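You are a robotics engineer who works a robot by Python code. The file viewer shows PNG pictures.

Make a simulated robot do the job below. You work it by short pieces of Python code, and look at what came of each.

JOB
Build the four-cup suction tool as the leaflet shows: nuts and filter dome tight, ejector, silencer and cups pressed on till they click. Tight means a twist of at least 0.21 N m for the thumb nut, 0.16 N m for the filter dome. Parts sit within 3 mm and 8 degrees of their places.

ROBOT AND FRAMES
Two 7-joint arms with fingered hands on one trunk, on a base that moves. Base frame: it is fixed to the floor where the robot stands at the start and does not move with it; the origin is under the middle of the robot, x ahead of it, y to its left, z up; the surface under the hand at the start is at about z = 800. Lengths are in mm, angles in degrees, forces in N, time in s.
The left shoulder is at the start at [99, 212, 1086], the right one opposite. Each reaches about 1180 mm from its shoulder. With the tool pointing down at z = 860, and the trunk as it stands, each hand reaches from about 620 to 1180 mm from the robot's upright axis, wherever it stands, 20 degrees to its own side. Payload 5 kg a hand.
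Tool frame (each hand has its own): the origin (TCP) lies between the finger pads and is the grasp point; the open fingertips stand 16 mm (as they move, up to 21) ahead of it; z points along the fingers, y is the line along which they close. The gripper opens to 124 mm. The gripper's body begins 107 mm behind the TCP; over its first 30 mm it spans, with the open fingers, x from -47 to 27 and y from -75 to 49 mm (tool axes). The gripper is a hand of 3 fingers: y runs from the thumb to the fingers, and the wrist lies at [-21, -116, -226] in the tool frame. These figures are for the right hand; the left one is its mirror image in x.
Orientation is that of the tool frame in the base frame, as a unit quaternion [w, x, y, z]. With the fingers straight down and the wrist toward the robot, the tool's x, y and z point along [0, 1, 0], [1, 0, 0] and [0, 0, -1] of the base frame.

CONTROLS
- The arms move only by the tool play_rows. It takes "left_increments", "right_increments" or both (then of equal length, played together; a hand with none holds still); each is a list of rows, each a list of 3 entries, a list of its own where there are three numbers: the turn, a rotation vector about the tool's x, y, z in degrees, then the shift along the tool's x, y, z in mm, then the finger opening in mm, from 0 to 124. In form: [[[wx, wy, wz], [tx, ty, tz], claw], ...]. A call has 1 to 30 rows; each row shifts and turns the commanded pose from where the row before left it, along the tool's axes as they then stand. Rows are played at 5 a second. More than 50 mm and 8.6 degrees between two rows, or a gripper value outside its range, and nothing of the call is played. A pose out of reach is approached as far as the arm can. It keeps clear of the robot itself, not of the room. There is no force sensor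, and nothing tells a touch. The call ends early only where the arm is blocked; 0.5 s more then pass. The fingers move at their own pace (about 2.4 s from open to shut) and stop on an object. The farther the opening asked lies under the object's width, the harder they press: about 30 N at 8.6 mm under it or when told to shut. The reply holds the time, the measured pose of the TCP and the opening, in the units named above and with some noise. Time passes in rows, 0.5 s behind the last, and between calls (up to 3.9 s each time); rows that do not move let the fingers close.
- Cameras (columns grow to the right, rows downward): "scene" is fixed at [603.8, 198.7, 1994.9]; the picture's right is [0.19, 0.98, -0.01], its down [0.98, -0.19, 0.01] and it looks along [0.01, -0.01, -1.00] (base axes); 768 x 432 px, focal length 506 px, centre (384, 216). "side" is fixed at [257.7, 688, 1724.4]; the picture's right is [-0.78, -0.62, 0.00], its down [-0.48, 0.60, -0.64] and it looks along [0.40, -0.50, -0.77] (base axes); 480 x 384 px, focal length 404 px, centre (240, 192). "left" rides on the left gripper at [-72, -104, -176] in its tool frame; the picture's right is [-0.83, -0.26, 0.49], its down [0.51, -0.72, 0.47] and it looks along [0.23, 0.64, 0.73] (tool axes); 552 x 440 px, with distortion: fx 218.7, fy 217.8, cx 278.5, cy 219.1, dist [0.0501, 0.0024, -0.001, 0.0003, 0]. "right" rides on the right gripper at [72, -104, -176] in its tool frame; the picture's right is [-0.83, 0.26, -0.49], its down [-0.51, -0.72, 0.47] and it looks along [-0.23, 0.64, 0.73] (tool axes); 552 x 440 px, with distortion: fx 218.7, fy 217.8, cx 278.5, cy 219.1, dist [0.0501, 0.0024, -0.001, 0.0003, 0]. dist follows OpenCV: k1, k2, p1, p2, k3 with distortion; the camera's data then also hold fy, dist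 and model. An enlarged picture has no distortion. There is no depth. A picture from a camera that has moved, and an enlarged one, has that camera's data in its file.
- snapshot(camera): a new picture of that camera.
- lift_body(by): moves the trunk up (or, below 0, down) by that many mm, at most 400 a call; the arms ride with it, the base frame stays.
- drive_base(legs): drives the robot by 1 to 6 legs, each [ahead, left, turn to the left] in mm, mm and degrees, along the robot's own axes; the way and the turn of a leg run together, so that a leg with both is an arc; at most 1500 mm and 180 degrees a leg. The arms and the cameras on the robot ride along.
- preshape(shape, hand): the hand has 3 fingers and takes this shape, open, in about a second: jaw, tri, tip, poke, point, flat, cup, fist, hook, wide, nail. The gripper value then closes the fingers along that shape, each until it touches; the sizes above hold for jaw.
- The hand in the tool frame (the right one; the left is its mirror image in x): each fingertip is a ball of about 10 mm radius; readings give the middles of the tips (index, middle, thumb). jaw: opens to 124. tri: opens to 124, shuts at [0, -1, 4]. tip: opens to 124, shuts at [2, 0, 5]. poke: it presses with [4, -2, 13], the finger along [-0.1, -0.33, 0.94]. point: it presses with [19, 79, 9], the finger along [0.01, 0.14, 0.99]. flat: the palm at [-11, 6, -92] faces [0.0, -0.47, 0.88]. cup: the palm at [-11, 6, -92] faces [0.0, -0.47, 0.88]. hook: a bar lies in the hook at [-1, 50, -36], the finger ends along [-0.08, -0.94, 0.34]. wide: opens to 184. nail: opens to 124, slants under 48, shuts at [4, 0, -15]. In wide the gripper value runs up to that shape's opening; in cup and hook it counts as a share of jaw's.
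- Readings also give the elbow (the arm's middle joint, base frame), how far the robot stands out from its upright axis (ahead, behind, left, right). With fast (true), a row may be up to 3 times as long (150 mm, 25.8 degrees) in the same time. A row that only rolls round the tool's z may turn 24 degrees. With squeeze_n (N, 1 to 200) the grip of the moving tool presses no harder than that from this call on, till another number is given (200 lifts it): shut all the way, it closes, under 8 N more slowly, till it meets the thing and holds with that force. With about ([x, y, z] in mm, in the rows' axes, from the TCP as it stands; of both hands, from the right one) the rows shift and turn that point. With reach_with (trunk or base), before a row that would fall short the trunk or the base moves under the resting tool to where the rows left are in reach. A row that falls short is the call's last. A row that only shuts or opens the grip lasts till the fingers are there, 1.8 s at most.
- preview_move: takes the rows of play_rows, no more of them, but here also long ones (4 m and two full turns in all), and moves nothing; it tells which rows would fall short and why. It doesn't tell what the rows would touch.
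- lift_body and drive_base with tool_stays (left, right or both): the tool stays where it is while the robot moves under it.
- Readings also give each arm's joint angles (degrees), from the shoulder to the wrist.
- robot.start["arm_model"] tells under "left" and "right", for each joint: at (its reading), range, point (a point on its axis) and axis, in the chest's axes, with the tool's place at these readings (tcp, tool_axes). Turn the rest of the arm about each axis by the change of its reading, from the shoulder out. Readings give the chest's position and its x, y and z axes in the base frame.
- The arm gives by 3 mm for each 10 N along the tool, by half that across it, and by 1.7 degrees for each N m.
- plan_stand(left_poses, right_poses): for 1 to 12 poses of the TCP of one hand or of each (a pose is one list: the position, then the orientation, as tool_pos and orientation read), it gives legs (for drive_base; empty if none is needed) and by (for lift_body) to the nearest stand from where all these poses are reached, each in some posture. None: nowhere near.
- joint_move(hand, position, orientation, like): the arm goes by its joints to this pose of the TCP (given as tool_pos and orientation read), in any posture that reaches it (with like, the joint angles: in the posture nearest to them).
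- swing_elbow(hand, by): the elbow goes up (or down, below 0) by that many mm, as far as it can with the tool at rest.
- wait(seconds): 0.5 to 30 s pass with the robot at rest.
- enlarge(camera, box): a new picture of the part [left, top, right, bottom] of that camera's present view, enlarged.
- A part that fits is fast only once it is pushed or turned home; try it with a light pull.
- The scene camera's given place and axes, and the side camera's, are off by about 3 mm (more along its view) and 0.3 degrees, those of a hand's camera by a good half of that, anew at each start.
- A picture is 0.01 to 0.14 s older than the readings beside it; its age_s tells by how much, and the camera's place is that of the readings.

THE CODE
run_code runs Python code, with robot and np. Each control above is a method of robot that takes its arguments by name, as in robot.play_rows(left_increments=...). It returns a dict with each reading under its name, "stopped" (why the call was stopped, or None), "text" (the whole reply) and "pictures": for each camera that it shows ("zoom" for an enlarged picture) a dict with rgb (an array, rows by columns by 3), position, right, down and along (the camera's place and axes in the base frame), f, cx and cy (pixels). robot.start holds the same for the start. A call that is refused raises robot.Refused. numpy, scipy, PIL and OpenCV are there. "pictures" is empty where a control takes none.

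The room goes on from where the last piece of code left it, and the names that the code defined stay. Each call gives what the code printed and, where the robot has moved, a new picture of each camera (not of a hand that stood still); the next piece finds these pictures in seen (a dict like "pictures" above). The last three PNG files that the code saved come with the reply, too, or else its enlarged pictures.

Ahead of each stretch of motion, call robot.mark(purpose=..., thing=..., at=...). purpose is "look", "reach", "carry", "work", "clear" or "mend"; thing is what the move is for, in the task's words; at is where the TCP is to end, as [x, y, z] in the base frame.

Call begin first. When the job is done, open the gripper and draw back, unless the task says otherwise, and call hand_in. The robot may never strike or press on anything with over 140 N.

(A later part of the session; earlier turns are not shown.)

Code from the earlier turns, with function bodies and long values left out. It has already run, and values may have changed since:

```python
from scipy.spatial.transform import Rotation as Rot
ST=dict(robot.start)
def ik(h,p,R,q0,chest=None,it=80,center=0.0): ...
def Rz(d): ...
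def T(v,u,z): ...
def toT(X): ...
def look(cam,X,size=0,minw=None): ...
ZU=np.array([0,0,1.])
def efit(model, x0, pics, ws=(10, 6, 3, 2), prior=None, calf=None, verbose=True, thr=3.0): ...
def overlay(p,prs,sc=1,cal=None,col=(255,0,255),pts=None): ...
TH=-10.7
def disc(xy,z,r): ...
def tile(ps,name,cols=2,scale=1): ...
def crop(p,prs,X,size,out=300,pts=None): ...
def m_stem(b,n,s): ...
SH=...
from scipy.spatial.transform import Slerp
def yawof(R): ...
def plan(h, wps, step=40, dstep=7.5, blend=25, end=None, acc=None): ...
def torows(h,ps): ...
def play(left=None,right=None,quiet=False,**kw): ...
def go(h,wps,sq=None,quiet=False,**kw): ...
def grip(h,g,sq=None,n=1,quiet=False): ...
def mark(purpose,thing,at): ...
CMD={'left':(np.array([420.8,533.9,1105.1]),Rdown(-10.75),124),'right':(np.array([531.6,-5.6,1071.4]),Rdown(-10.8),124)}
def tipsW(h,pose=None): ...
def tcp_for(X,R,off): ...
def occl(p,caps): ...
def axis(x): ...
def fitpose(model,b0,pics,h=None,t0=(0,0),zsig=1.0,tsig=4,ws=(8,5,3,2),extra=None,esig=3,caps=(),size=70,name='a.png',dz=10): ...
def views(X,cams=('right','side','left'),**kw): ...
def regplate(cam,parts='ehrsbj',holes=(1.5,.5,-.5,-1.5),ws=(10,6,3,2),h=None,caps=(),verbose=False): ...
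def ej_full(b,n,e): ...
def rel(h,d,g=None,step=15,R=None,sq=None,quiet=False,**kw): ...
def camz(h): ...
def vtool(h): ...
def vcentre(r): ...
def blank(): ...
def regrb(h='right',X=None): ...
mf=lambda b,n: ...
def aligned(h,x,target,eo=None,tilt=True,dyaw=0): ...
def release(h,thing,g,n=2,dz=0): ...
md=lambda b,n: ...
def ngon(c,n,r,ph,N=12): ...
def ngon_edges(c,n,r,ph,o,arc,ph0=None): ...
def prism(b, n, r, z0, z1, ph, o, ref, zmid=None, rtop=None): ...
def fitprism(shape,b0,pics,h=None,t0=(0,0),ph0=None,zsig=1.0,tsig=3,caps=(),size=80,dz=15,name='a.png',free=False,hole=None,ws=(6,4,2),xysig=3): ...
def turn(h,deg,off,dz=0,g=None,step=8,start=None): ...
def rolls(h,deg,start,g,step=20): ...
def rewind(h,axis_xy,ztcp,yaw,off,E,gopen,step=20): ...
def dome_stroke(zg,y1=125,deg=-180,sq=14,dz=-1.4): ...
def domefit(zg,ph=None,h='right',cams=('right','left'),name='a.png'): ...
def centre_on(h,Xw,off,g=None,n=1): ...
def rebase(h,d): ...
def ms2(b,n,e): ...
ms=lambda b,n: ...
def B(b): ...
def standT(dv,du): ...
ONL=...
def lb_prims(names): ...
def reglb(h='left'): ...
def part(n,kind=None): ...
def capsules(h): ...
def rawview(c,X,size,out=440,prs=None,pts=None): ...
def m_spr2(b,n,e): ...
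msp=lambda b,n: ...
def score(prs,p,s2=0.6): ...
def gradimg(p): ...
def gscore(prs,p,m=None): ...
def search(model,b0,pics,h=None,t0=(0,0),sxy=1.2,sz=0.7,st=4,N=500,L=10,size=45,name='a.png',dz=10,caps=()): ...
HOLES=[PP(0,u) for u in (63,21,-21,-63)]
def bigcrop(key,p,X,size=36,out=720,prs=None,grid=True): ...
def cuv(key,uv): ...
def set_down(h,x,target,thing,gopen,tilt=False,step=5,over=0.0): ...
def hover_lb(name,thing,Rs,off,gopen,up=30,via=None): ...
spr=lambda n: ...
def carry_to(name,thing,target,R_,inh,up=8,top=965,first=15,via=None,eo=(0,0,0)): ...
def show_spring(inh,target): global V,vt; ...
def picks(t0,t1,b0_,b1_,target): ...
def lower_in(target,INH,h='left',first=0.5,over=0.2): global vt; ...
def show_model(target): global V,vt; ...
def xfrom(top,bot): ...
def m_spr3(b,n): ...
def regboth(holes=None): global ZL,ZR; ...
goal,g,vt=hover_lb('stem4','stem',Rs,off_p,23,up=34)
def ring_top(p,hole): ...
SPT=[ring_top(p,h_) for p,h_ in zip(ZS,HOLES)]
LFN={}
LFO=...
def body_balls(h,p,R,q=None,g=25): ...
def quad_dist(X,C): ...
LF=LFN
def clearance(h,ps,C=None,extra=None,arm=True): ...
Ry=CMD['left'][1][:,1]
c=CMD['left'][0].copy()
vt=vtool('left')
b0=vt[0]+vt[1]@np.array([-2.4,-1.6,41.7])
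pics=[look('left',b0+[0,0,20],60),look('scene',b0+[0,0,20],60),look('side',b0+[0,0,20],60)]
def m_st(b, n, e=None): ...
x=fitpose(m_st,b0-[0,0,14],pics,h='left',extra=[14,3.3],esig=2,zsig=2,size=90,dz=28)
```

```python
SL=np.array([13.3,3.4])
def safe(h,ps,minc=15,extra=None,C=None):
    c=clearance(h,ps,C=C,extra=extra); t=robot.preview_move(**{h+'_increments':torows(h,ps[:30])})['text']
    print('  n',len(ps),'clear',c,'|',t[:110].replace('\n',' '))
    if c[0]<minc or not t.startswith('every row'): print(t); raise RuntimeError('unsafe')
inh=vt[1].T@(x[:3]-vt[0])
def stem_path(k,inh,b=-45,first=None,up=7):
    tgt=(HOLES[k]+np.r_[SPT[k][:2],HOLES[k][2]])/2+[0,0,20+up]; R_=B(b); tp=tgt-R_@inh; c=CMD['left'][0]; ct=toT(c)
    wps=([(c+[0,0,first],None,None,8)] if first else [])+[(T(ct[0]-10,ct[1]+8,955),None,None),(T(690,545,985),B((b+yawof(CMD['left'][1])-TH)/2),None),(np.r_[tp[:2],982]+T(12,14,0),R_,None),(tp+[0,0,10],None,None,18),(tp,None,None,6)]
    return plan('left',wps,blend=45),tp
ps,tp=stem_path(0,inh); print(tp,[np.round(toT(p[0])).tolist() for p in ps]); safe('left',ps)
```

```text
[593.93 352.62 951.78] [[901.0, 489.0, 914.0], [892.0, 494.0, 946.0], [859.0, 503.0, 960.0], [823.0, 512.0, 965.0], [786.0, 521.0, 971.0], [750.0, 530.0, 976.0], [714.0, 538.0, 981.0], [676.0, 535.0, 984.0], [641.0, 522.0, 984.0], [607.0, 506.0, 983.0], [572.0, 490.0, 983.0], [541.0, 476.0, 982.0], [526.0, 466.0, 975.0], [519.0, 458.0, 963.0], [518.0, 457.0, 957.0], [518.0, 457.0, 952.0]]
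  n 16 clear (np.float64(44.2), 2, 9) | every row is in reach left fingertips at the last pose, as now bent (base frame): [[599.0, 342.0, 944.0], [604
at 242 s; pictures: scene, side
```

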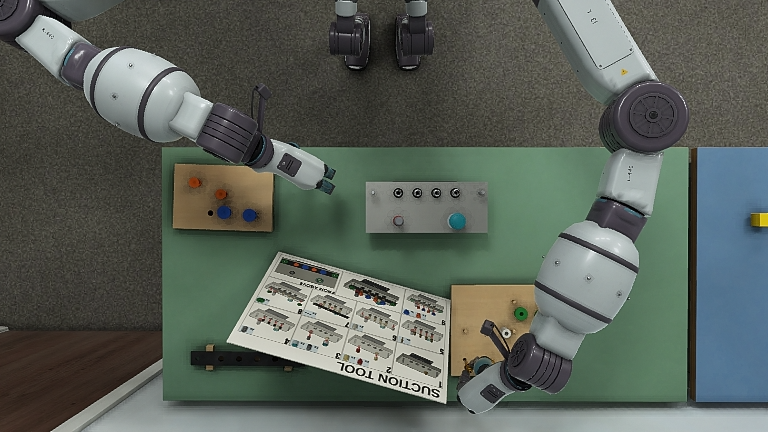

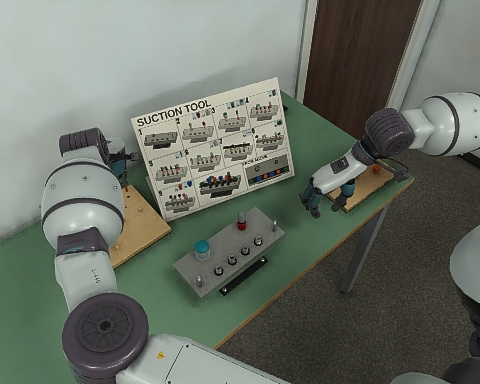

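```python
play(left=ps)
def spr_top(k): return np.r_[SPT[k][:2],HOLES[k][2]+20]
def stemview(k,inh,t0=(0,0)):
    vt=regboth(); b0=vt[0]+vt[1]@inh
    pics=[look(c,b0+[0,0,20],70) for c in ('left','right','side')]
    x=fitpose(m_st,b0,pics,h='left',t0=t0,zsig=1,size=90,dz=20); print('stem tip-hole',x[:3]-HOLES[k],'tilt',x[3:],'in tool',vt[1].T@(x[:3]-vt[0]))
    return x,vt,pics
x,vt,pics=stemview(0,inh)
tile([crop(p,disc(spr_top(0),890,6.45)+disc(spr_top(0),890,5.15),HOLES[0]+[0,0,18],50,500) for p in pics],'b.png',cols=3)
```

```text
left t245.4 pos [594.9 353.3 950.5] yaw -55.7 err [ 0.97  0.68 -1.28] [-0.18  0.19  0.03] w 4.0 tips [[-2.9, 11.4, 5.8], [12.1, -3.1, -70.9], [0.2, -15.2, 4.0]] q [-30, 114, 76, 128, 91, -54, 19]
vt-cmd [-0.46  0.23 -0.74]
  fit: left n179 med0.47 right n205 med0.14 side n50 med0.26
stem tip-hole [-0.91  0.51 26.21] tilt [1.15 0.11] in tool [-2.99 -2.38 54.82]
at 245 s; pictures: scene, left, side, a.png, b.png
```

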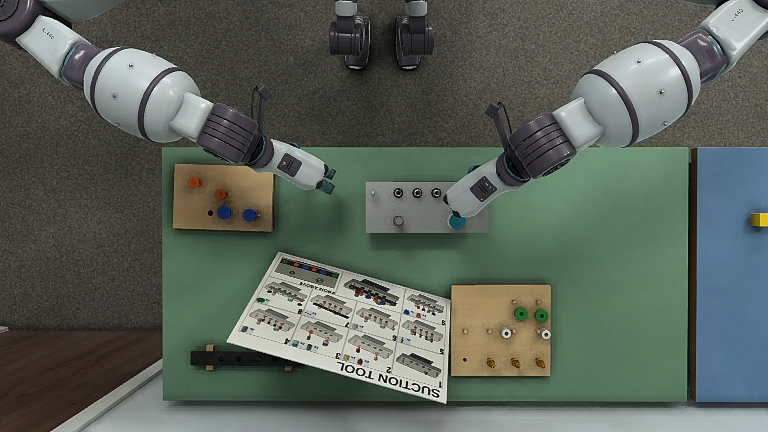

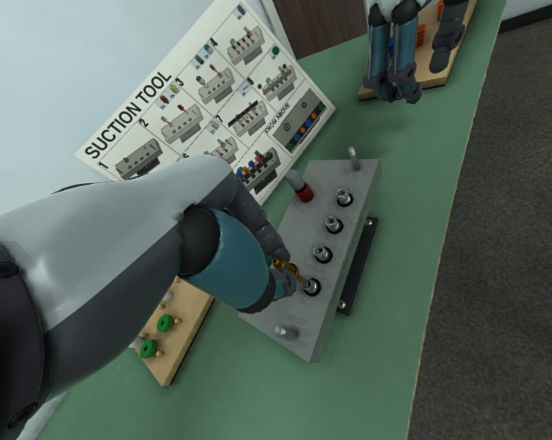

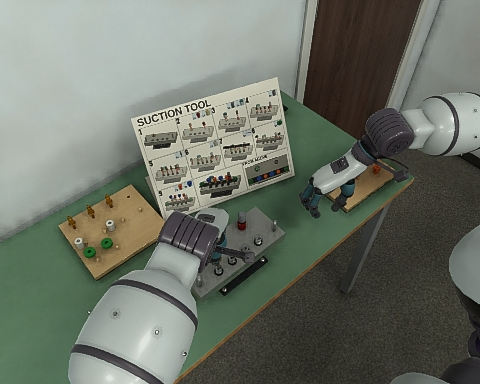

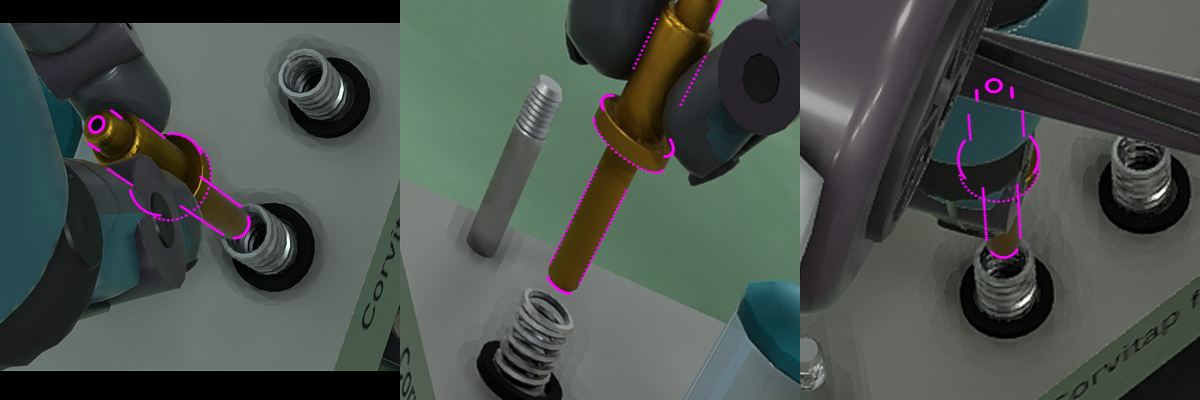

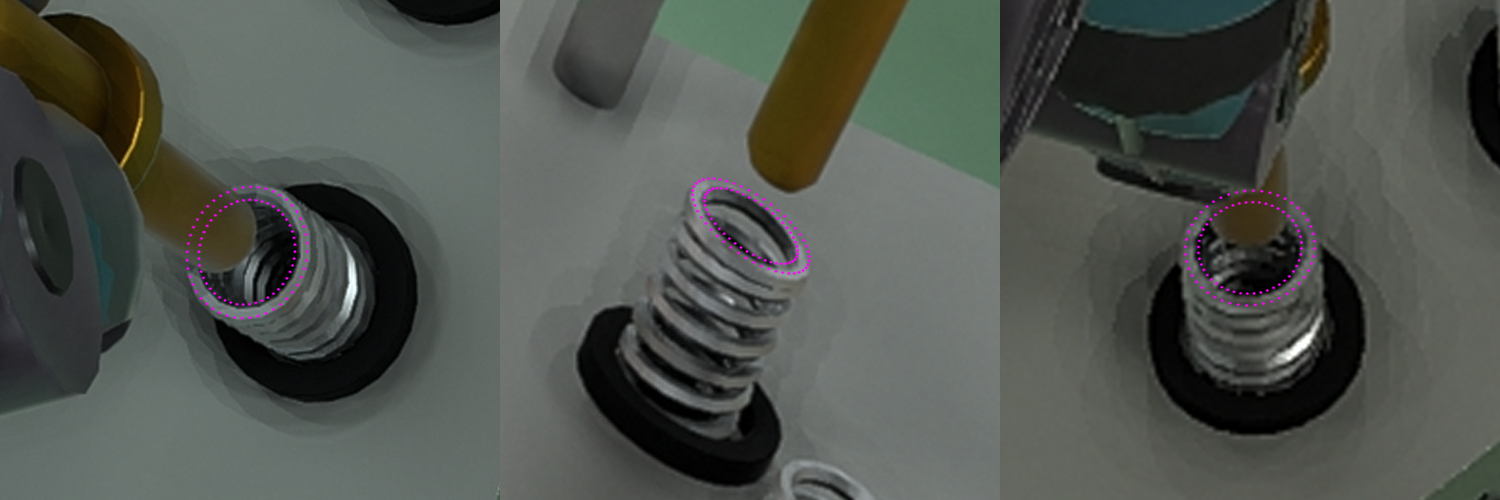

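```python
def stem_in(k,x):
    m=(spr_top(k)+HOLES[k]+[0,0,20])/2
    p1,R1=aligned('left',x,m+[0,0,1.5]); p2,_=aligned('left',x,HOLES[k]+0.25*(spr_top(k)-HOLES[k])*[1,1,0]+[0,0,3])
    go('left',[(p1,R1,None,3),(p2,R1,None,3.5)],blend=2)
stem_in(0,x)
inh=vt[1].T@(x[:3]-vt[0]); x,vt,pics=stemview(0,inh)
```

```text
left t247.2 pos [595.3 353.6 926.7] yaw -55.6 err [ 0.72  0.24 -1.87] [ 0.02 -0.12  0.14] w 4.0 tips [[-2.9, 11.4, 5.8], [12.1, -3.1, -70.9], [0.2, -15.2, 4.0]] q [-32, 114, 74, 128, 88, -52, 20]
vt-cmd [-0.14 -0.22 -1.43]
  fit: left n172 med0.65 right n202 med0.34 side n40 med0.76
stem tip-hole [-0.07 -0.05  2.53] tilt [0.16 0.14] in tool [-3.38 -2.58 54.58]
at 247 s; pictures: scene, left, side, a.png
```

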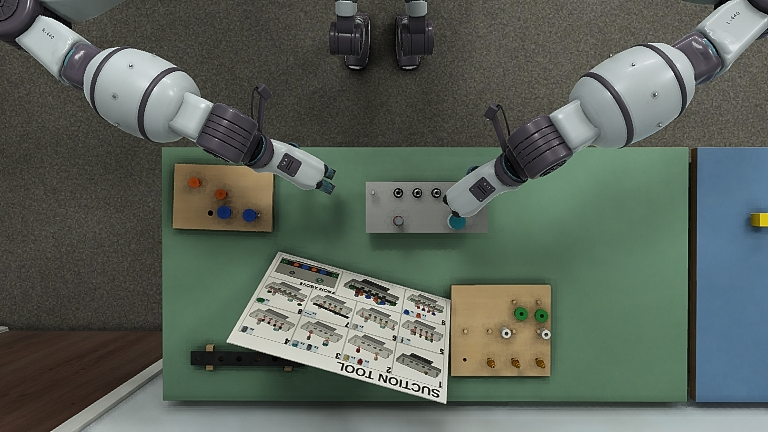

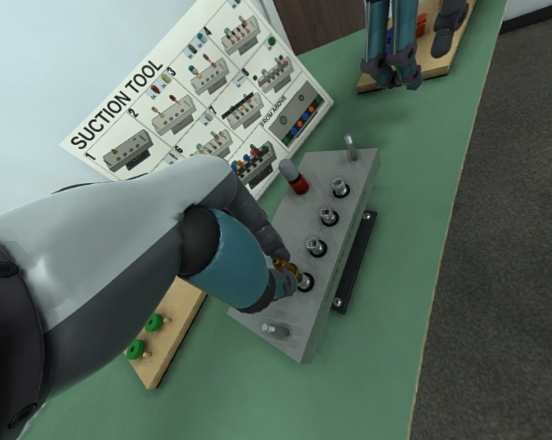

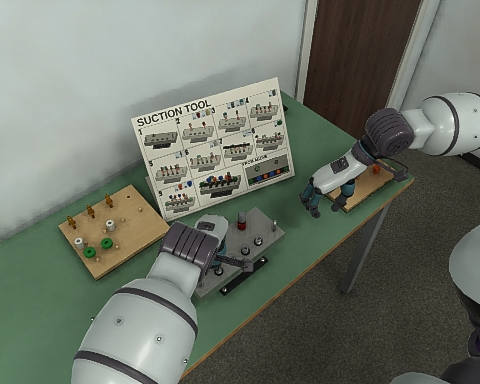

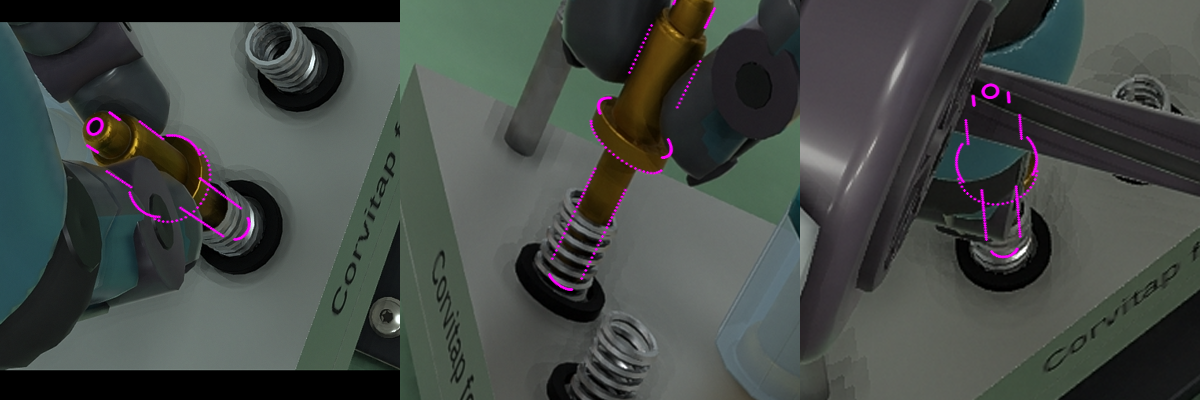

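```python
def stem_down(k,x):
    d=HOLES[k]+[0,0,-13.0]-x[:3]; c=CMD['left'][0].copy(); dxy=d*[1,1,0]
    if np.linalg.norm(dxy)<0.25: dxy=dxy*0
    go('left',[(c+dxy+[0,0,-1],None,None,1.5),(c+dxy+[0,0,-5],None,None,1.6),(c+dxy+[0,0,d[2]],None,None,3.5)],blend=0.4)
stem_down(0,x)
inh=vt[1].T@(x[:3]-vt[0]); x,vt,pics=stemview(0,inh)
```

```text
left t249.1 pos [595.8 354.5 910.6] yaw -55.6 err [ 1.22  1.14 -2.44] [ 0.16 -0.19  0.14] w 4.0 tips [[-2.9, 11.4, 5.8], [12.1, -3.1, -70.9], [0.2, -15.2, 4.0]] q [-33, 113, 74, 128, 86, -51, 20]
vt-cmd [ 0.18  0.05 -0.97]
  fit: left n162 med0.63 right n155 med0.34 side n37 med0.36
stem tip-hole [ -0.38   0.69 -12.73] tilt [0.68 0.71] in tool [-3.67 -3.34 54.75]
at 249 s; pictures: scene, left, side, a.png
```

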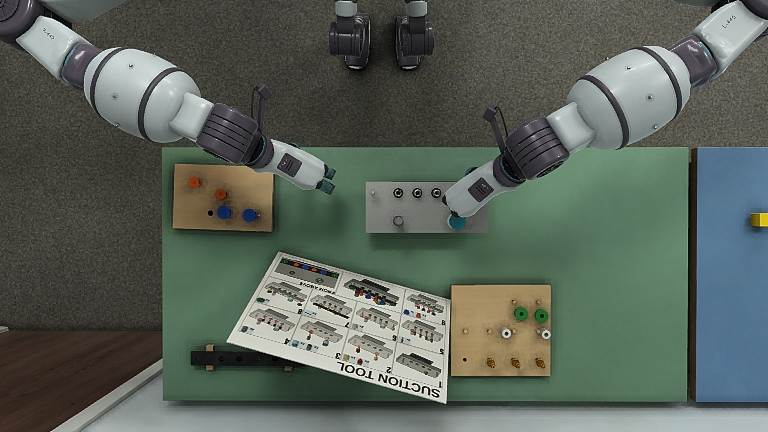

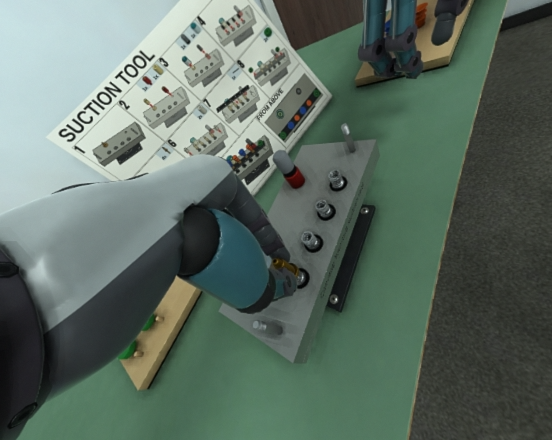

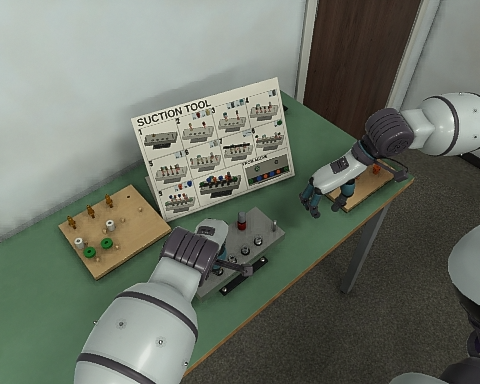

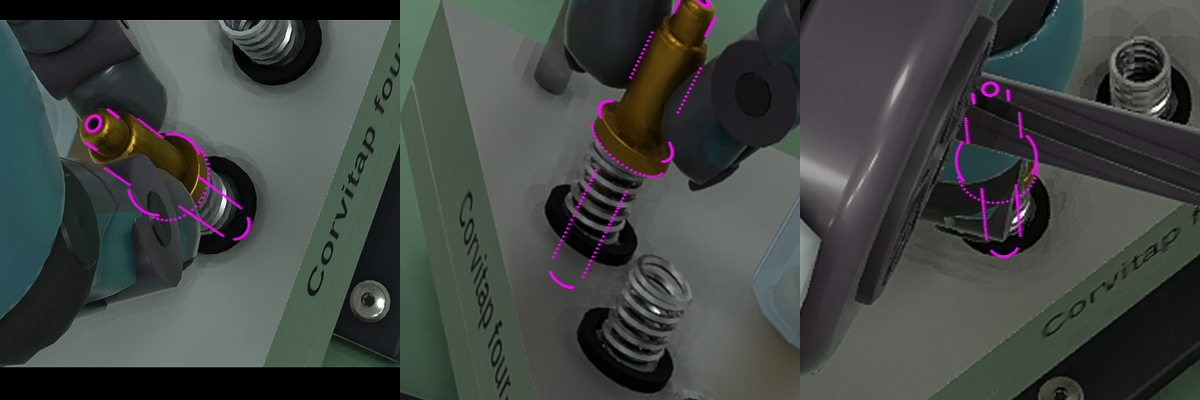

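```python
print(LF,LFN,LFO)
def lf_corners(x):
    # x: centre of bottom edge v,u, yaw, lean, half width, length, z0
    R=Rz(TH+x[2]); c=T(x[0],x[1],x[6]); up=R@np.array([np.sin(np.radians(x[3])),0,np.cos(np.radians(x[3]))]); s=R@np.array([0,1.,0])
    return [c-s*x[4],c+s*x[4],c+s*x[4]+up*x[5],c-s*x[4]+up*x[5]]
def m_lf(x,p=None):
    C=lf_corners(x); return [('l',C[i],C[(i+1)%4]) for i in range(4)]
def lf_pics(x,cams=('scene','side','left','right')):
    C=lf_corners(x); out=[]
    for c in cams:
        if c in('scene','side'): out.append(look(c,np.mean(C,0),640))
        else: out.append(look(c,np.mean(C,0),1000))
    return out
x0=np.array([704.5,252,-15.3,31,208,298,807])
lp=lf_pics(x0,('scene','side','left'))
xlf=efit(m_lf,x0,lp,ws=(10,6,3,2),prior=(x0,np.array([6,6,2,2,4,4,4.])))
print(xlf,[toT(c) for c in lf_corners(xlf)])
tile([overlay(p,m_lf(xlf)) for p in lp],'a.png',cols=2)
```

```text
{'BR': array([650.29,  51.86, 806.11]), 'BL': array([759.23, 452.08, 817.  ]), 'TL': array([ 907.04,  413.7 , 1065.14]), 'TR': array([ 795.1 ,    9.33, 1064.09])} {'BR': array([650.29,  51.86, 806.11]), 'BL': array([759.23, 452.08, 817.  ]), 'TL': array([ 907.04,  413.7 , 1065.14]), 'TR': array([ 795.1 ,    9.33, 1064.09])} {'BR': array([639.68,   4.73, 806.11]), 'BL': array([636.09, 424.63, 817.  ]), 'TL': array([ 789.12,  424.69, 1065.14]), 'TR': array([ 792.26,    7.53, 1064.09])}
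  fit: scene n96 med0.17 side n96 med0.29 left n65 med0.22
[706.66 252.45 -15.62  30.37 210.3  301.11 805.5 ] [array([650.02,  49.93, 805.5 ]), array([763.29, 454.98, 805.5 ]), array([ 909.91,  413.98, 1065.29]), array([ 796.63,    8.92, 1065.29])]
at 249 s; pictures: a.png
```

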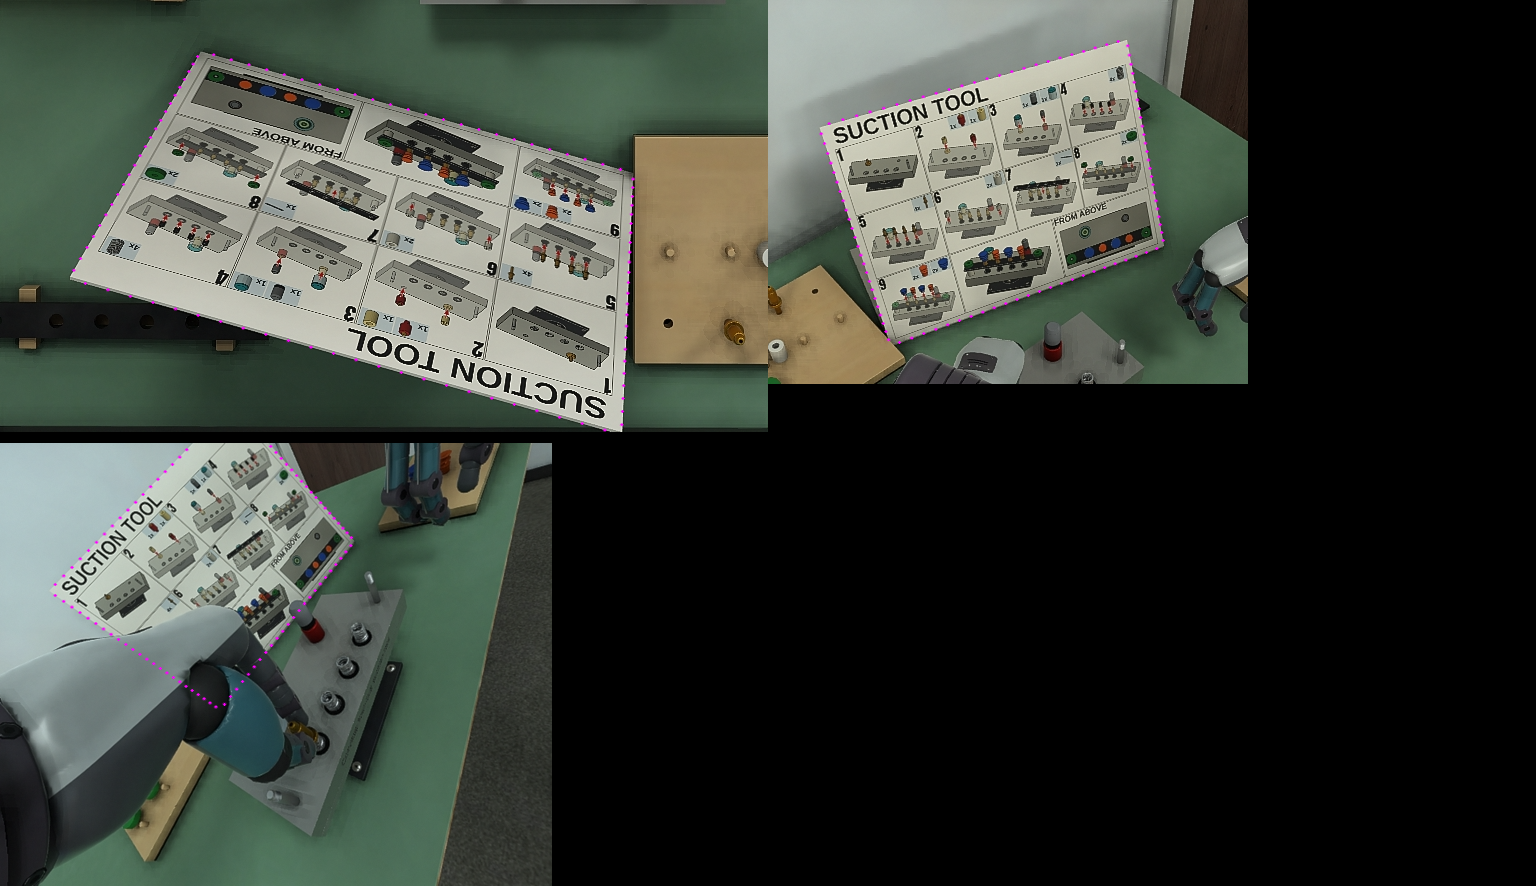

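```python
sp=[]
for c in ('scene','side'):
    p=dict(robot.start['pictures'][c]); p['cam']=c; sp.append(p)
x0=np.array([638,215,0.3,xlf[3],xlf[4],xlf[5],xlf[6]])
xlo=efit(m_lf,x0,sp,ws=(6,3,2),prior=(x0,np.array([6,6,2,.01,.01,.01,.01])))
print(xlo)
tile([overlay(p,m_lf(xlo),sc=1.3) for p in sp],'a.png',cols=2)
def lf_dict(x): return dict(zip(('BR','BL','TL','TR'),[toT(c) for c in lf_corners(x)]))
LF=lf_dict(xlf)
def lf_grip(x,s=160,ins=13,ang=40,back=0):
    C=lf_corners(x); up=(C[2]-C[1])/np.linalg.norm(C[2]-C[1]); r=(C[0]-C[1])/np.linalg.norm(C[0]-C[1]); nb=np.cross(up,r)
    if nb[2]>0: nb=-nb
    z=r*np.cos(np.radians(ang))-up*np.sin(np.radians(ang)); R=np.stack([np.cross(nb,z),nb,z],1)
    c=C[1]+up*s+r*ins+nb*1.5   # pinch point, mid thickness
    return c-R@np.array([-1.5,-1.5,4.5])-r*back,R
q0=np.array(ST['left_joint angles'],float)
print([ (j['range']) for j in robot.start['arm_model']['left']['joints']] if 'joints' in robot.start['arm_model']['left'] else robot.start['arm_model']['left'])
for ang in (20,35,50):
    for xx in (xlf,xlo):
        p,R=lf_grip(xx,ang=ang); q,e=ik('left',p,R,q0,it=200)
        bb=body_balls('left',p,R,q,0)
        print(ang,toT(p),'rot',np.degrees(Rot.from_matrix(R@CMD['left'][1].T).magnitude()).round(),np.round(q),e,[round(quad_dist(c,lf_dict(xx))-r) for c,r in bb],'minz',[round(c[2]-r) for c,r in bb][:12])
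```

```text
fit: scene n87 med0.09 side n92 med0.17
[638.73 214.78   0.56  30.37 210.3  301.11 805.5 ]
{'at': [35.93, 80.53, 46.87, 132.01, 90.57, -101.89, 35.7], 'range': [[-66.0, 170.0], [-23.0, 147.0], [-147.0, 147.0], [2.0, 144.0], [-164.0, 164.0], [-115.0, 115.0], [-172.0, 172.0]], 'point': [[20.0, 127.9, 0.0], [20.0, 211.7, 0.0], [33.9, 353.3, -19.1], [70.9, 687.9, -28.4], [81.3, 636.4, 107.6], [91.2, 465.0, 353.9], [143.8, 465.0, 338.0]], 'axis': [[0.0, -1.0, 0.0], [0.8098, 0.0, 0.5867], [-0.0965, -0.9864, 0.1332], [0.9866, -0.1125, -0.1179], [-0.0329, 0.5709, -0.8203], [-0.1694, -0.8121, -0.5584], [-0.9571, 0.0003, 0.2898]], 'slides': [False, False, False, False, False, False, False], 'tcp': [317.7, 443.6, 240.2], 'tool_axes': [[0.0003, 1.0, -0.0001], [0.8074, -0.0002, 0.59], [0.59, -0.0003, -0.8074]], 'A': array([[ 0.  , -1.  ,  0.  ],
       [ 0.81,  0.  ,  0.59],
       [-0.1 , -0.99,  0.13],
       [ 0.99, -0.11, -0.12],
       [-0.03,  0.57, -0.82],
       [-0.17, -0.81, -0.56],
       [-0.96,  0.  ,  0.29]]), 'P': array([[ 20. , 127.9,   0. ],
       [ 20. , 211.7,   0. ],
       [ 33.9, 353.3, -19.1],
       [ 70.9, 687.9, -28.4],
       [ 81.3, 636.4, 107.6],
       [ 91.2, 465. , 353.9],
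       [143.8, 465. , 338. ]]), 'rg': array([[ -66.,  170.],
       [ -23.,  147.],
       [-147.,  147.],
       [   2.,  144.],
       [-164.,  164.],
       [-115.,  115.],
       [-172.,  172.]])}
20 [841.53 424.53 942.14] rot 86.0 [-53. 144.  84.  53. 149. -64.  28.] 0.007906546684969646 [2, 2, -5, 14, 14, 8, 33, 36, 26, 60, 58, 61, 87, 134, 174, 144, 160, 222, 260, 338, 422, 478] minz [925, 915, 934, 918, 909, 944, 923, 911, 954, 916, 961, 935]
20 [720.3  417.63 942.14] rot 95.0 [-48. 123.  78.  96. 131. -33.  59.] 0.00677951719696281 [2, 2, -5, 14, 14, 8, 33, 36, 26, 60, 58, 61, 87, 134, 174, 144, 160, 257, 320, 415, 513, 581] minz [925, 915, 934, 918, 909, 944, 923, 911, 954, 916, 961, 935]
35 [842.07 424.17 943.2 ] rot 74.0 [-57. 146. 100.  51. 124. -73.  32.] 23.308025973750915 [2, 2, -5, 14, 15, 8, 30, 35, 22, 52, 49, 49, 73, 118, 154, 116, 133, 222, 257, 329, 407, 458] minz [925, 916, 935, 922, 913, 947, 932, 922, 964, 934, 979, 958]
35 [720.92 417.44 943.2 ] rot 84.0 [-43. 127.  77.  92. 123. -46.  59.] 0.012239860163141967 [2, 2, -5, 14, 15, 8, 30, 35, 22, 52, 49, 49, 73, 118, 154, 116, 133, 238, 301, 395, 492, 559] minz [925, 916, 935, 922, 913, 947, 932, 922, 964, 934, 979, 958]
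50 [842.49 423.53 944.17] rot 62.0 [-40. 146.  65.  53. 140. -66.  25.] 79.68809140372717 [2, 2, -5, 14, 15, 8, 27, 32, 16, 41, 37, 30, 52, 93, 125, 96, 107, 249, 290, 370, 455, 513] minz [925, 918, 935, 924, 917, 950, 939, 932, 972, 950, 995, 978]
50 [721.5  416.94 944.17] rot 73.0 [-40. 133.  76.  88. 118. -57.  56.] 0.15651113979643155 [2, 2, -5, 14, 15, 8, 27, 32, 16, 41, 37, 30, 52, 93, 125, 96, 107, 210, 273, 367, 464, 531] minz [925, 918, 935, 924, 917, 950, 939, 932, 972, 950, 995, 978]
at 249 s; pictures: a.png
```

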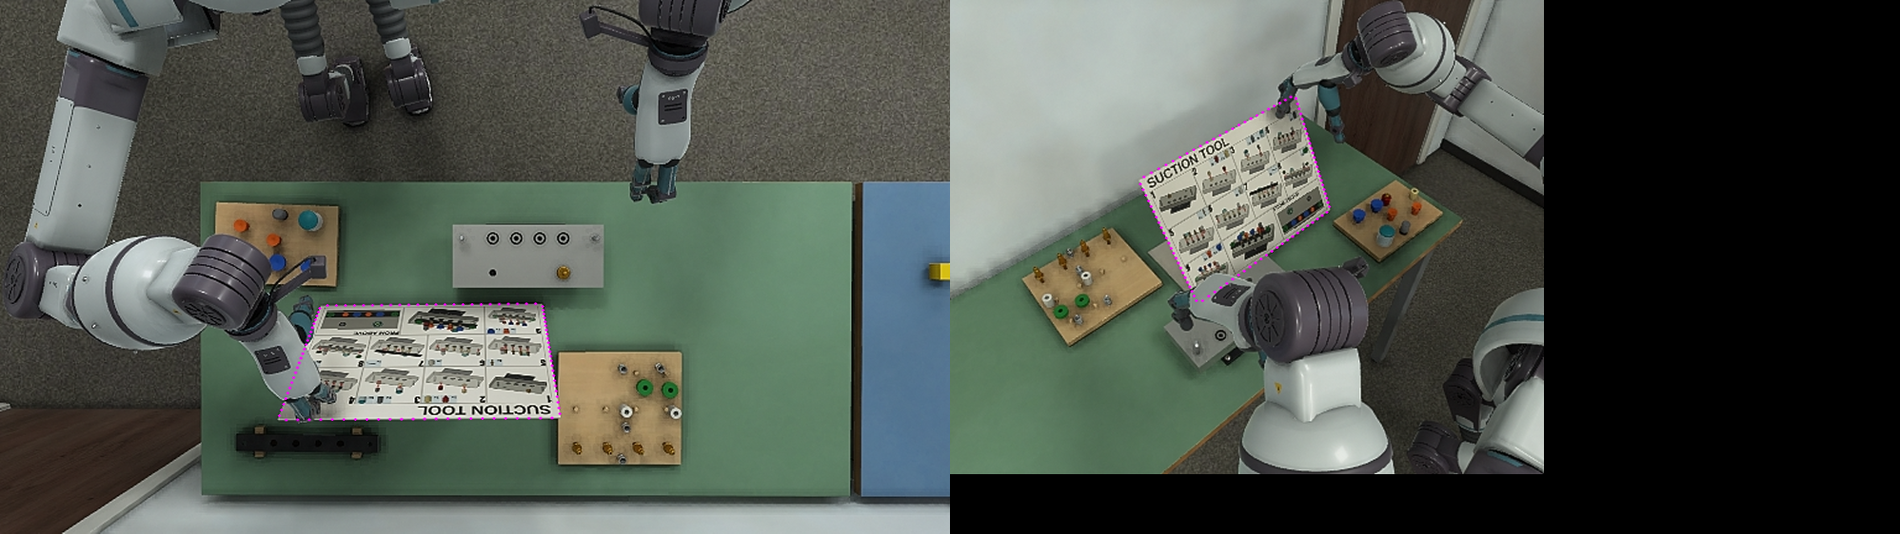

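```python
for ang in (0,8,15):
    q=q0
    for xx in (xlf,xlo):
        p,R=lf_grip(xx,ang=ang); q,e=ik('left',p,R,q,it=200)
        bb=body_balls('left',p,R,q,0)
        print(ang,toT(p),'rot',np.degrees(Rot.from_matrix(R@CMD['left'][1].T).magnitude()).round(),np.round(q),round(e,1),'minz',[round(c[2]-r) for c,r in bb], toT(bb[-1][0]))
def lf_approach(ang=10):
    c=CMD['left'][0].copy(); p1,R1=lf_grip(xlf,ang=ang,back=48); sl=Slerp([0,1],Rot.from_matrix([CMD['left'][1],R1]))
    return plan('left',[(c+[0,0,48],None,24,16),(T(600,530,990),sl(.3).as_matrix(),30),(T(760,545,965),sl(.85).as_matrix(),30),(p1,R1,30,25)],blend=50)
ps=lf_approach(); print([np.round(toT(p[0])).tolist() for p in ps]); safe('left',ps)
q=q0
for p,R,g_ in ps:
    q,e=ik('left',p,R,q); bb=body_balls('left',p,R,q,g_); print(np.round(q),round(e,1),round(min(c[2]-r for c,r in bb)))
```

```text
0 [840.67 424.51 940.74] rot 104.0 [-60. 138.  88.  62. 162. -52.  29.] 0.0 minz [925, 914, 934, 914, 904, 939, 910, 897, 939, 889, 934, 900, 914, 925, 915, 1029, 1005, 933, 926, 951, 978, 975] [ 372.14  790.4  1039.77]
0 [719.48 417.38 940.74] rot 112.0 [-54. 119.  78. 101. 154. -16.  44.] 0.0 minz [925, 914, 934, 914, 904, 939, 910, 897, 939, 889, 934, 900, 914, 925, 915, 1029, 1005, 940, 940, 972, 1006, 1010] [ 258.76  899.5  1074.87]
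8 [841.03 424.59 941.29] rot 97.0 [-57. 140.  87.  58. 157. -57.  29.] 0.0 minz [925, 914, 934, 916, 906, 941, 915, 903, 945, 900, 945, 914, 930, 946, 943, 1051, 1028, 958, 950, 973, 997, 992] [ 383.96  776.47 1057.18]
8 [719.8  417.55 941.29] rot 105.0 [-48. 121.  74.  99. 145. -22.  51.] 0.0 minz [925, 914, 934, 916, 906, 941, 915, 903, 945, 900, 945, 914, 930, 946, 943, 1051, 1028, 967, 967, 998, 1031, 1034] [ 268.39  892.72 1099.05]
15 [841.33 424.58 941.79] rot 91.0 [-55. 142.  85.  55. 152. -61.  29.] 0.0 minz [925, 915, 934, 917, 907, 943, 920, 908, 950, 909, 954, 926, 945, 965, 967, 1069, 1046, 981, 970, 991, 1014, 1007] [ 394.09  762.61 1071.77]
15 [720.09 417.62 941.79] rot 99.0 [-45. 122.  72.  97. 139. -27.  54.] 0.0 minz [925, 915, 934, 917, 907, 943, 920, 908, 950, 909, 954, 926, 945, 965, 967, 1069, 1046, 989, 988, 1017, 1049, 1050] [ 277.36  885.29 1115.05]
[[519.0, 458.0, 926.0], [519.0, 458.0, 942.0], [522.0, 461.0, 956.0], [532.0, 469.0, 965.0], [552.0, 487.0, 973.0], [573.0, 505.0, 980.0], [596.0, 520.0, 984.0], [617.0, 528.0, 985.0], [638.0, 533.0, 984.0], [660.0, 536.0, 981.0], [682.0, 538.0, 977.0], [704.0, 540.0, 974.0], [726.0, 541.0, 970.0], [747.0, 539.0, 966.0], [765.0, 534.0, 963.0], [787.0, 523.0, 958.0], [806.0, 509.0, 954.0], [824.0, 494.0, 949.0], [843.0, 479.0, 944.0], [854.0, 471.0, 941.0]]
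  n 20 clear (np.float64(30.8), 19, 2) | every row is in reach left fingertips at the last pose, as now bent (base frame): [[935.0, 294.0, 935.0], [957
[-32. 113.  75. 128.  88. -52.  20.] 0.0 911
[-31. 113.  76. 128.  90. -53.  19.] 0.0 926
[-30. 113.  76. 127.  92. -54.  18.] 0.0 941
[-30. 113.  77. 124.  96. -55.  17.] 0.0 949
[-31. 113.  77. 118. 104. -55.  14.] 0.0 955
[-32. 113.  78. 113. 110. -56.  12.] 0.0 960
[-34. 114.  78. 107. 116. -57.  11.] 0.0 963
[-36. 115.  79. 101. 122. -58.  11.] 0.0 962
[-38. 116.  79.  96. 127. -58.  11.] 0.0 959
[-40. 118.  79.  91. 132. -59.  12.] 0.0 954
[-42. 120.  79.  86. 136. -60.  13.] 0.0 949
[-44. 122.  80.  81. 141. -61.  14.] 0.0 944
[-46. 124.  80.  76. 145. -62.  16.] 0.0 939
[-48. 126.  81.  71. 150. -62.  19.] 0.0 931
[-50. 128.  81.  68. 152. -62.  20.] 0.0 926
[-51. 131.  82.  64. 154. -63.  21.] 0.0 920
[-52. 134.  82.  60. 156. -63.  22.] 0.0 914
[-54. 137.  82.  57. 157. -63.  23.] 0.0 908
[-55. 140.  83.  53. 159. -63.  24.] 0.0 901
[-55. 142.  83.  50. 160. -64.  25.] 0.0 897
at 249 s; pictures: scene, side
```

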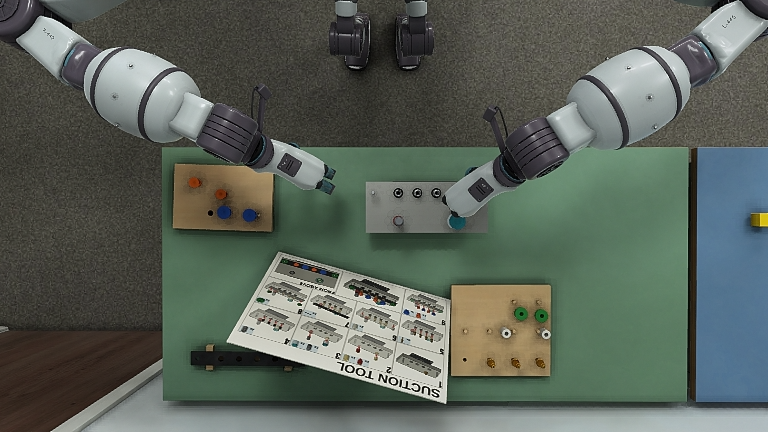

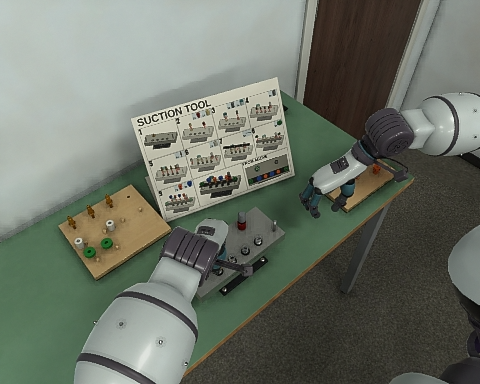

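```python
ps=lf_approach(14); safe('left',ps)
release('left','stem',24)
ps=lf_approach(14)
play(left=ps[:3],quiet=True) if False else None
mark('mend','leaflet',lf_grip(xlf,ang=14)[0])
play(left=ps)
p,R=lf_grip(xlf,ang=14)
lp=[look(c,p,220) for c in ('left','scene','side')]
tile([crop(q,m_lf(xlf),p,200,600,pts=list(tipsW('left'))+[p]) for q in lp],'a.png',cols=3)
```

```text
n 19 clear (np.float64(30.9), 18, 2) | every row is in reach left fingertips at the last pose, as now bent (base frame): [[935.0, 294.0, 935.0], [959
left t255.1 pos [927.3 304.3 938.9] yaw -26.3 err [ 0.52  0.28 -2.82] [ 0.25  0.03 -0.14] w 29.1 tips [[-2.4, 24.6, 5.4], [12.5, -4.6, -55.8], [0.2, -25.9, 3.9]] q [-55, 143, 85, 47, 154, -67, 25]
at 255 s; pictures: scene, left, side, a.png
```

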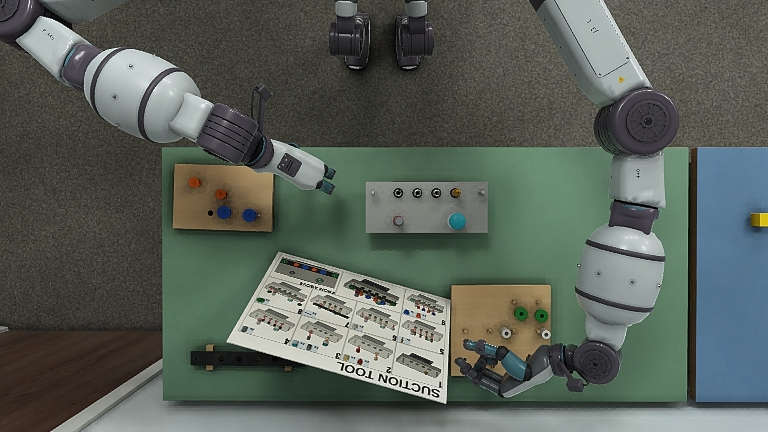

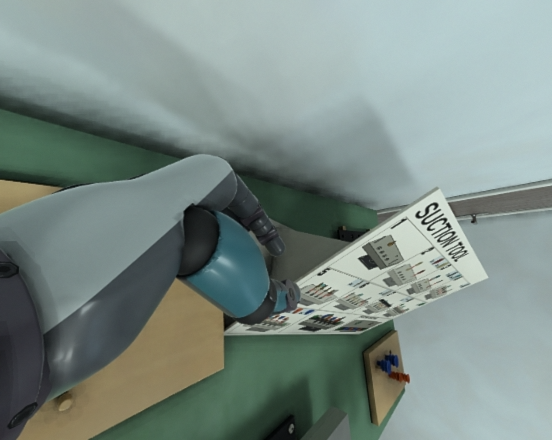

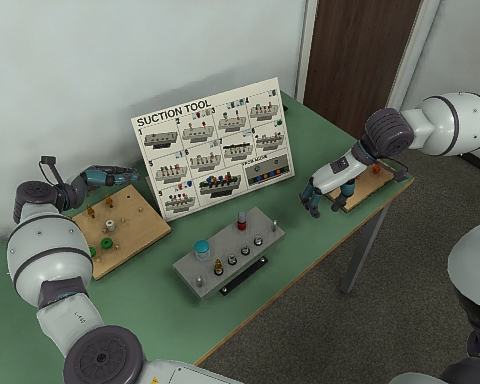

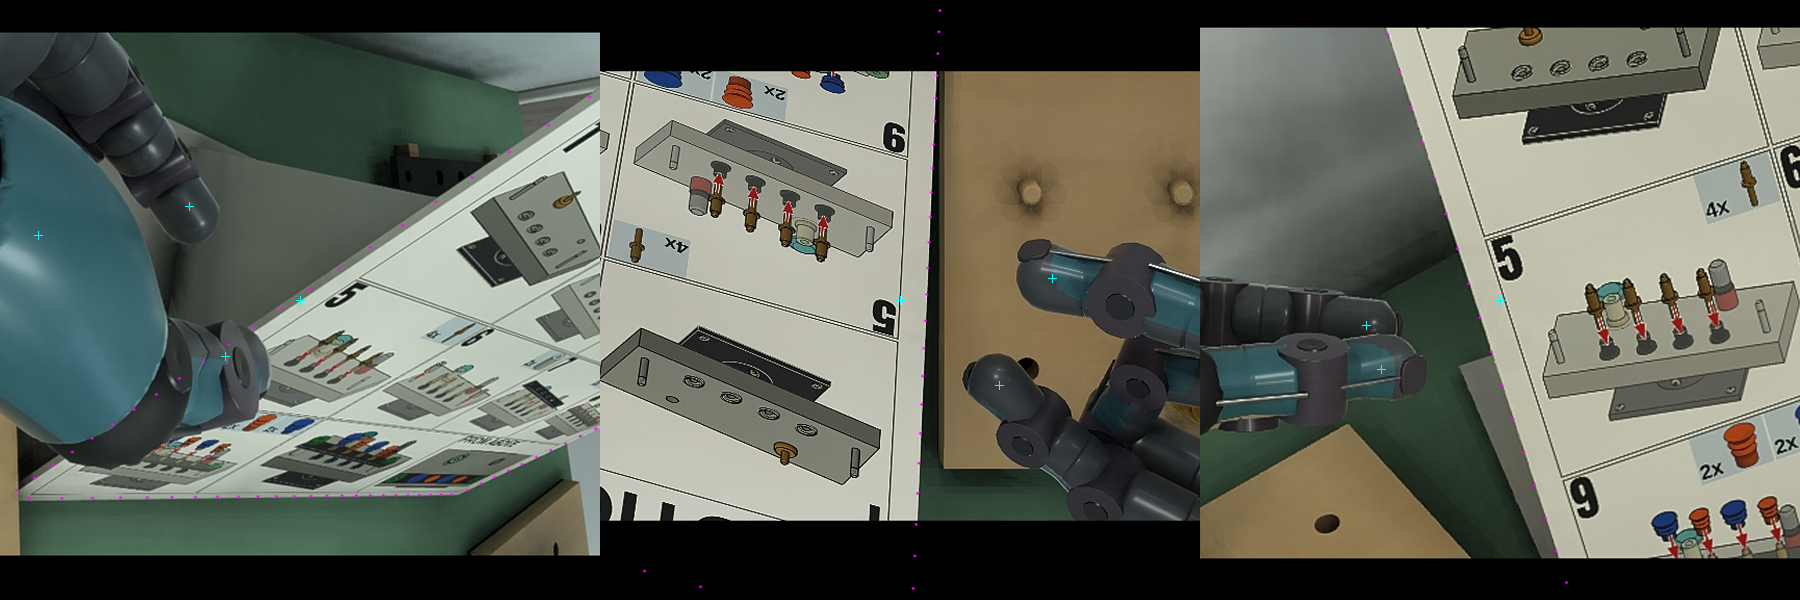

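```python
p,R=lf_grip(xlf,ang=14,ins=15); DL=-1.2*R[:,1]+[0,0,1.2]
go('left',[(p+DL,R,None,14)])
grip('left',0,sq=15)
lp=[look(c,p,220) for c in ('left','scene','side')]
tile([crop(q,m_lf(xlf),p,160,500,pts=list(tipsW('left'))+[p]) for q in lp],'a.png',cols=3)
```

```text
left t256.3 pos [904.8 260.  942.2] yaw -26.4 err [ 1.12  0.33 -1.32] [ 0.18  0.01 -0.21] w 29.1 tips [[-2.4, 24.6, 5.4], [12.5, -4.6, -55.8], [0.2, -25.9, 3.9]] q [-54, 142, 84, 56, 154, -60, 29]
left t258.1 pos [904.5 260.1 942.4] yaw -26.4 err [ 0.82  0.43 -1.12] [ 0.18  0.01 -0.21] w 0.0 tips [[-3.0, 8.2, 5.4], [12.1, -3.8, -57.9], [-0.1, -9.0, 2.4]] q [-54, 142, 84, 56, 154, -60, 29]
at 258 s; pictures: scene, left, side, a.png
```

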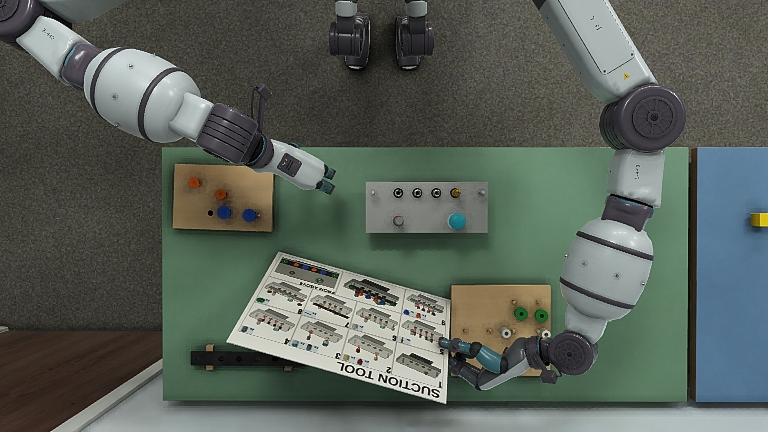

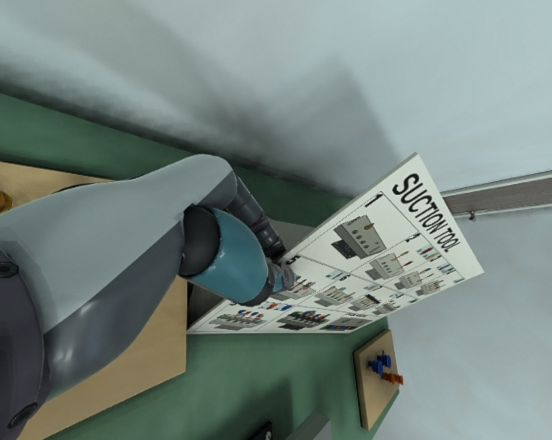

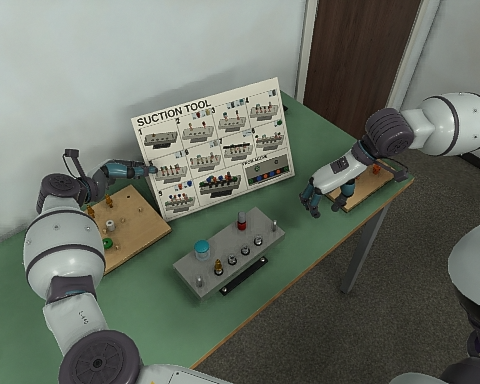

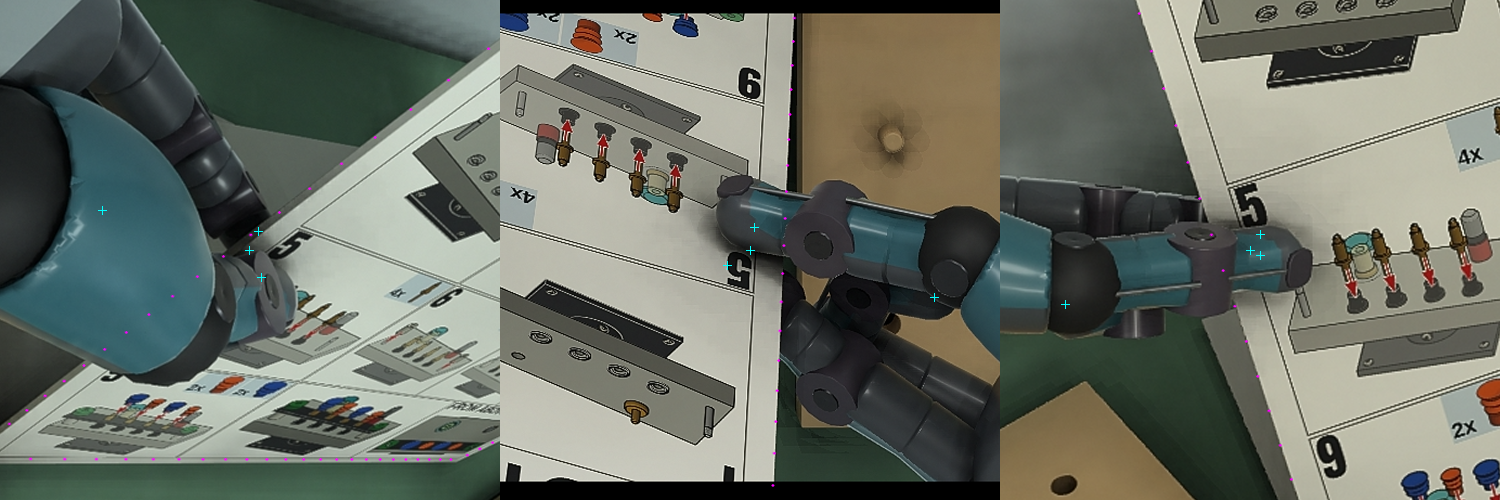

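```python
def lf_move(xa,xb,t0=0,t1=1,step=12):
    # carry the commanded pose along with the leaflet's planar motion from xa to xb
    p,R,_=CMD['left']; ca=T(xa[0],xa[1],0); wps=[]
    for t in (t1/2,t1):
        xx=xa+(xb-xa)*t; Q=Rz(xx[2]-xa[2]); wps.append((T(xx[0],xx[1],0)+Q@(p-ca),Q@R,None,step))
    return plan('left',wps,blend=15,acc=6)
ps=lf_move(xlf,xlo,t1=0.55); print([np.round(toT(p[0])).tolist() for p in ps])
mark('mend','leaflet',lf_grip(xlo,ang=14)[0])
play(left=ps)
def lf_fit(x0,ws=(24,14,8,4,2)):
    lp=lf_pics(x0,('scene','side'))
    x=efit(m_lf,x0,lp,ws=ws,prior=(x0,np.array([25,25,5,2,.01,.01,2.]))); tile([overlay(p,m_lf(x)) for p in lp],'a.png',cols=2); print(x); return x
xx=xlf+(xlo-xlf)*.55; print(xx); xl1=lf_fit(xx)
```

```text
[[832.0, 423.0, 944.0], [822.0, 423.0, 944.0], [811.0, 422.0, 944.0], [801.0, 422.0, 944.0], [790.0, 422.0, 944.0], [780.0, 421.0, 944.0], [774.0, 421.0, 944.0]]
left t259.9 pos [840.1 271.2 941.9] yaw -17.3 err [ 1.03  1.54 -1.62] [0.07 0.07 0.07] w 0.0 tips [[-3.0, 8.2, 5.4], [12.7, -2.8, -72.1], [-0.1, -8.3, 2.7]] q [-51, 130, 79, 81, 149, -40, 40]
[669.3  231.74  -6.72  30.37 210.3  301.11 805.5 ]
  fit: scene n96 med0.15 side n95 med0.14
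[667.53 234.28  -8.01  30.38 210.3  301.11 805.  ]
at 260 s; pictures: scene, left, side, a.png
```

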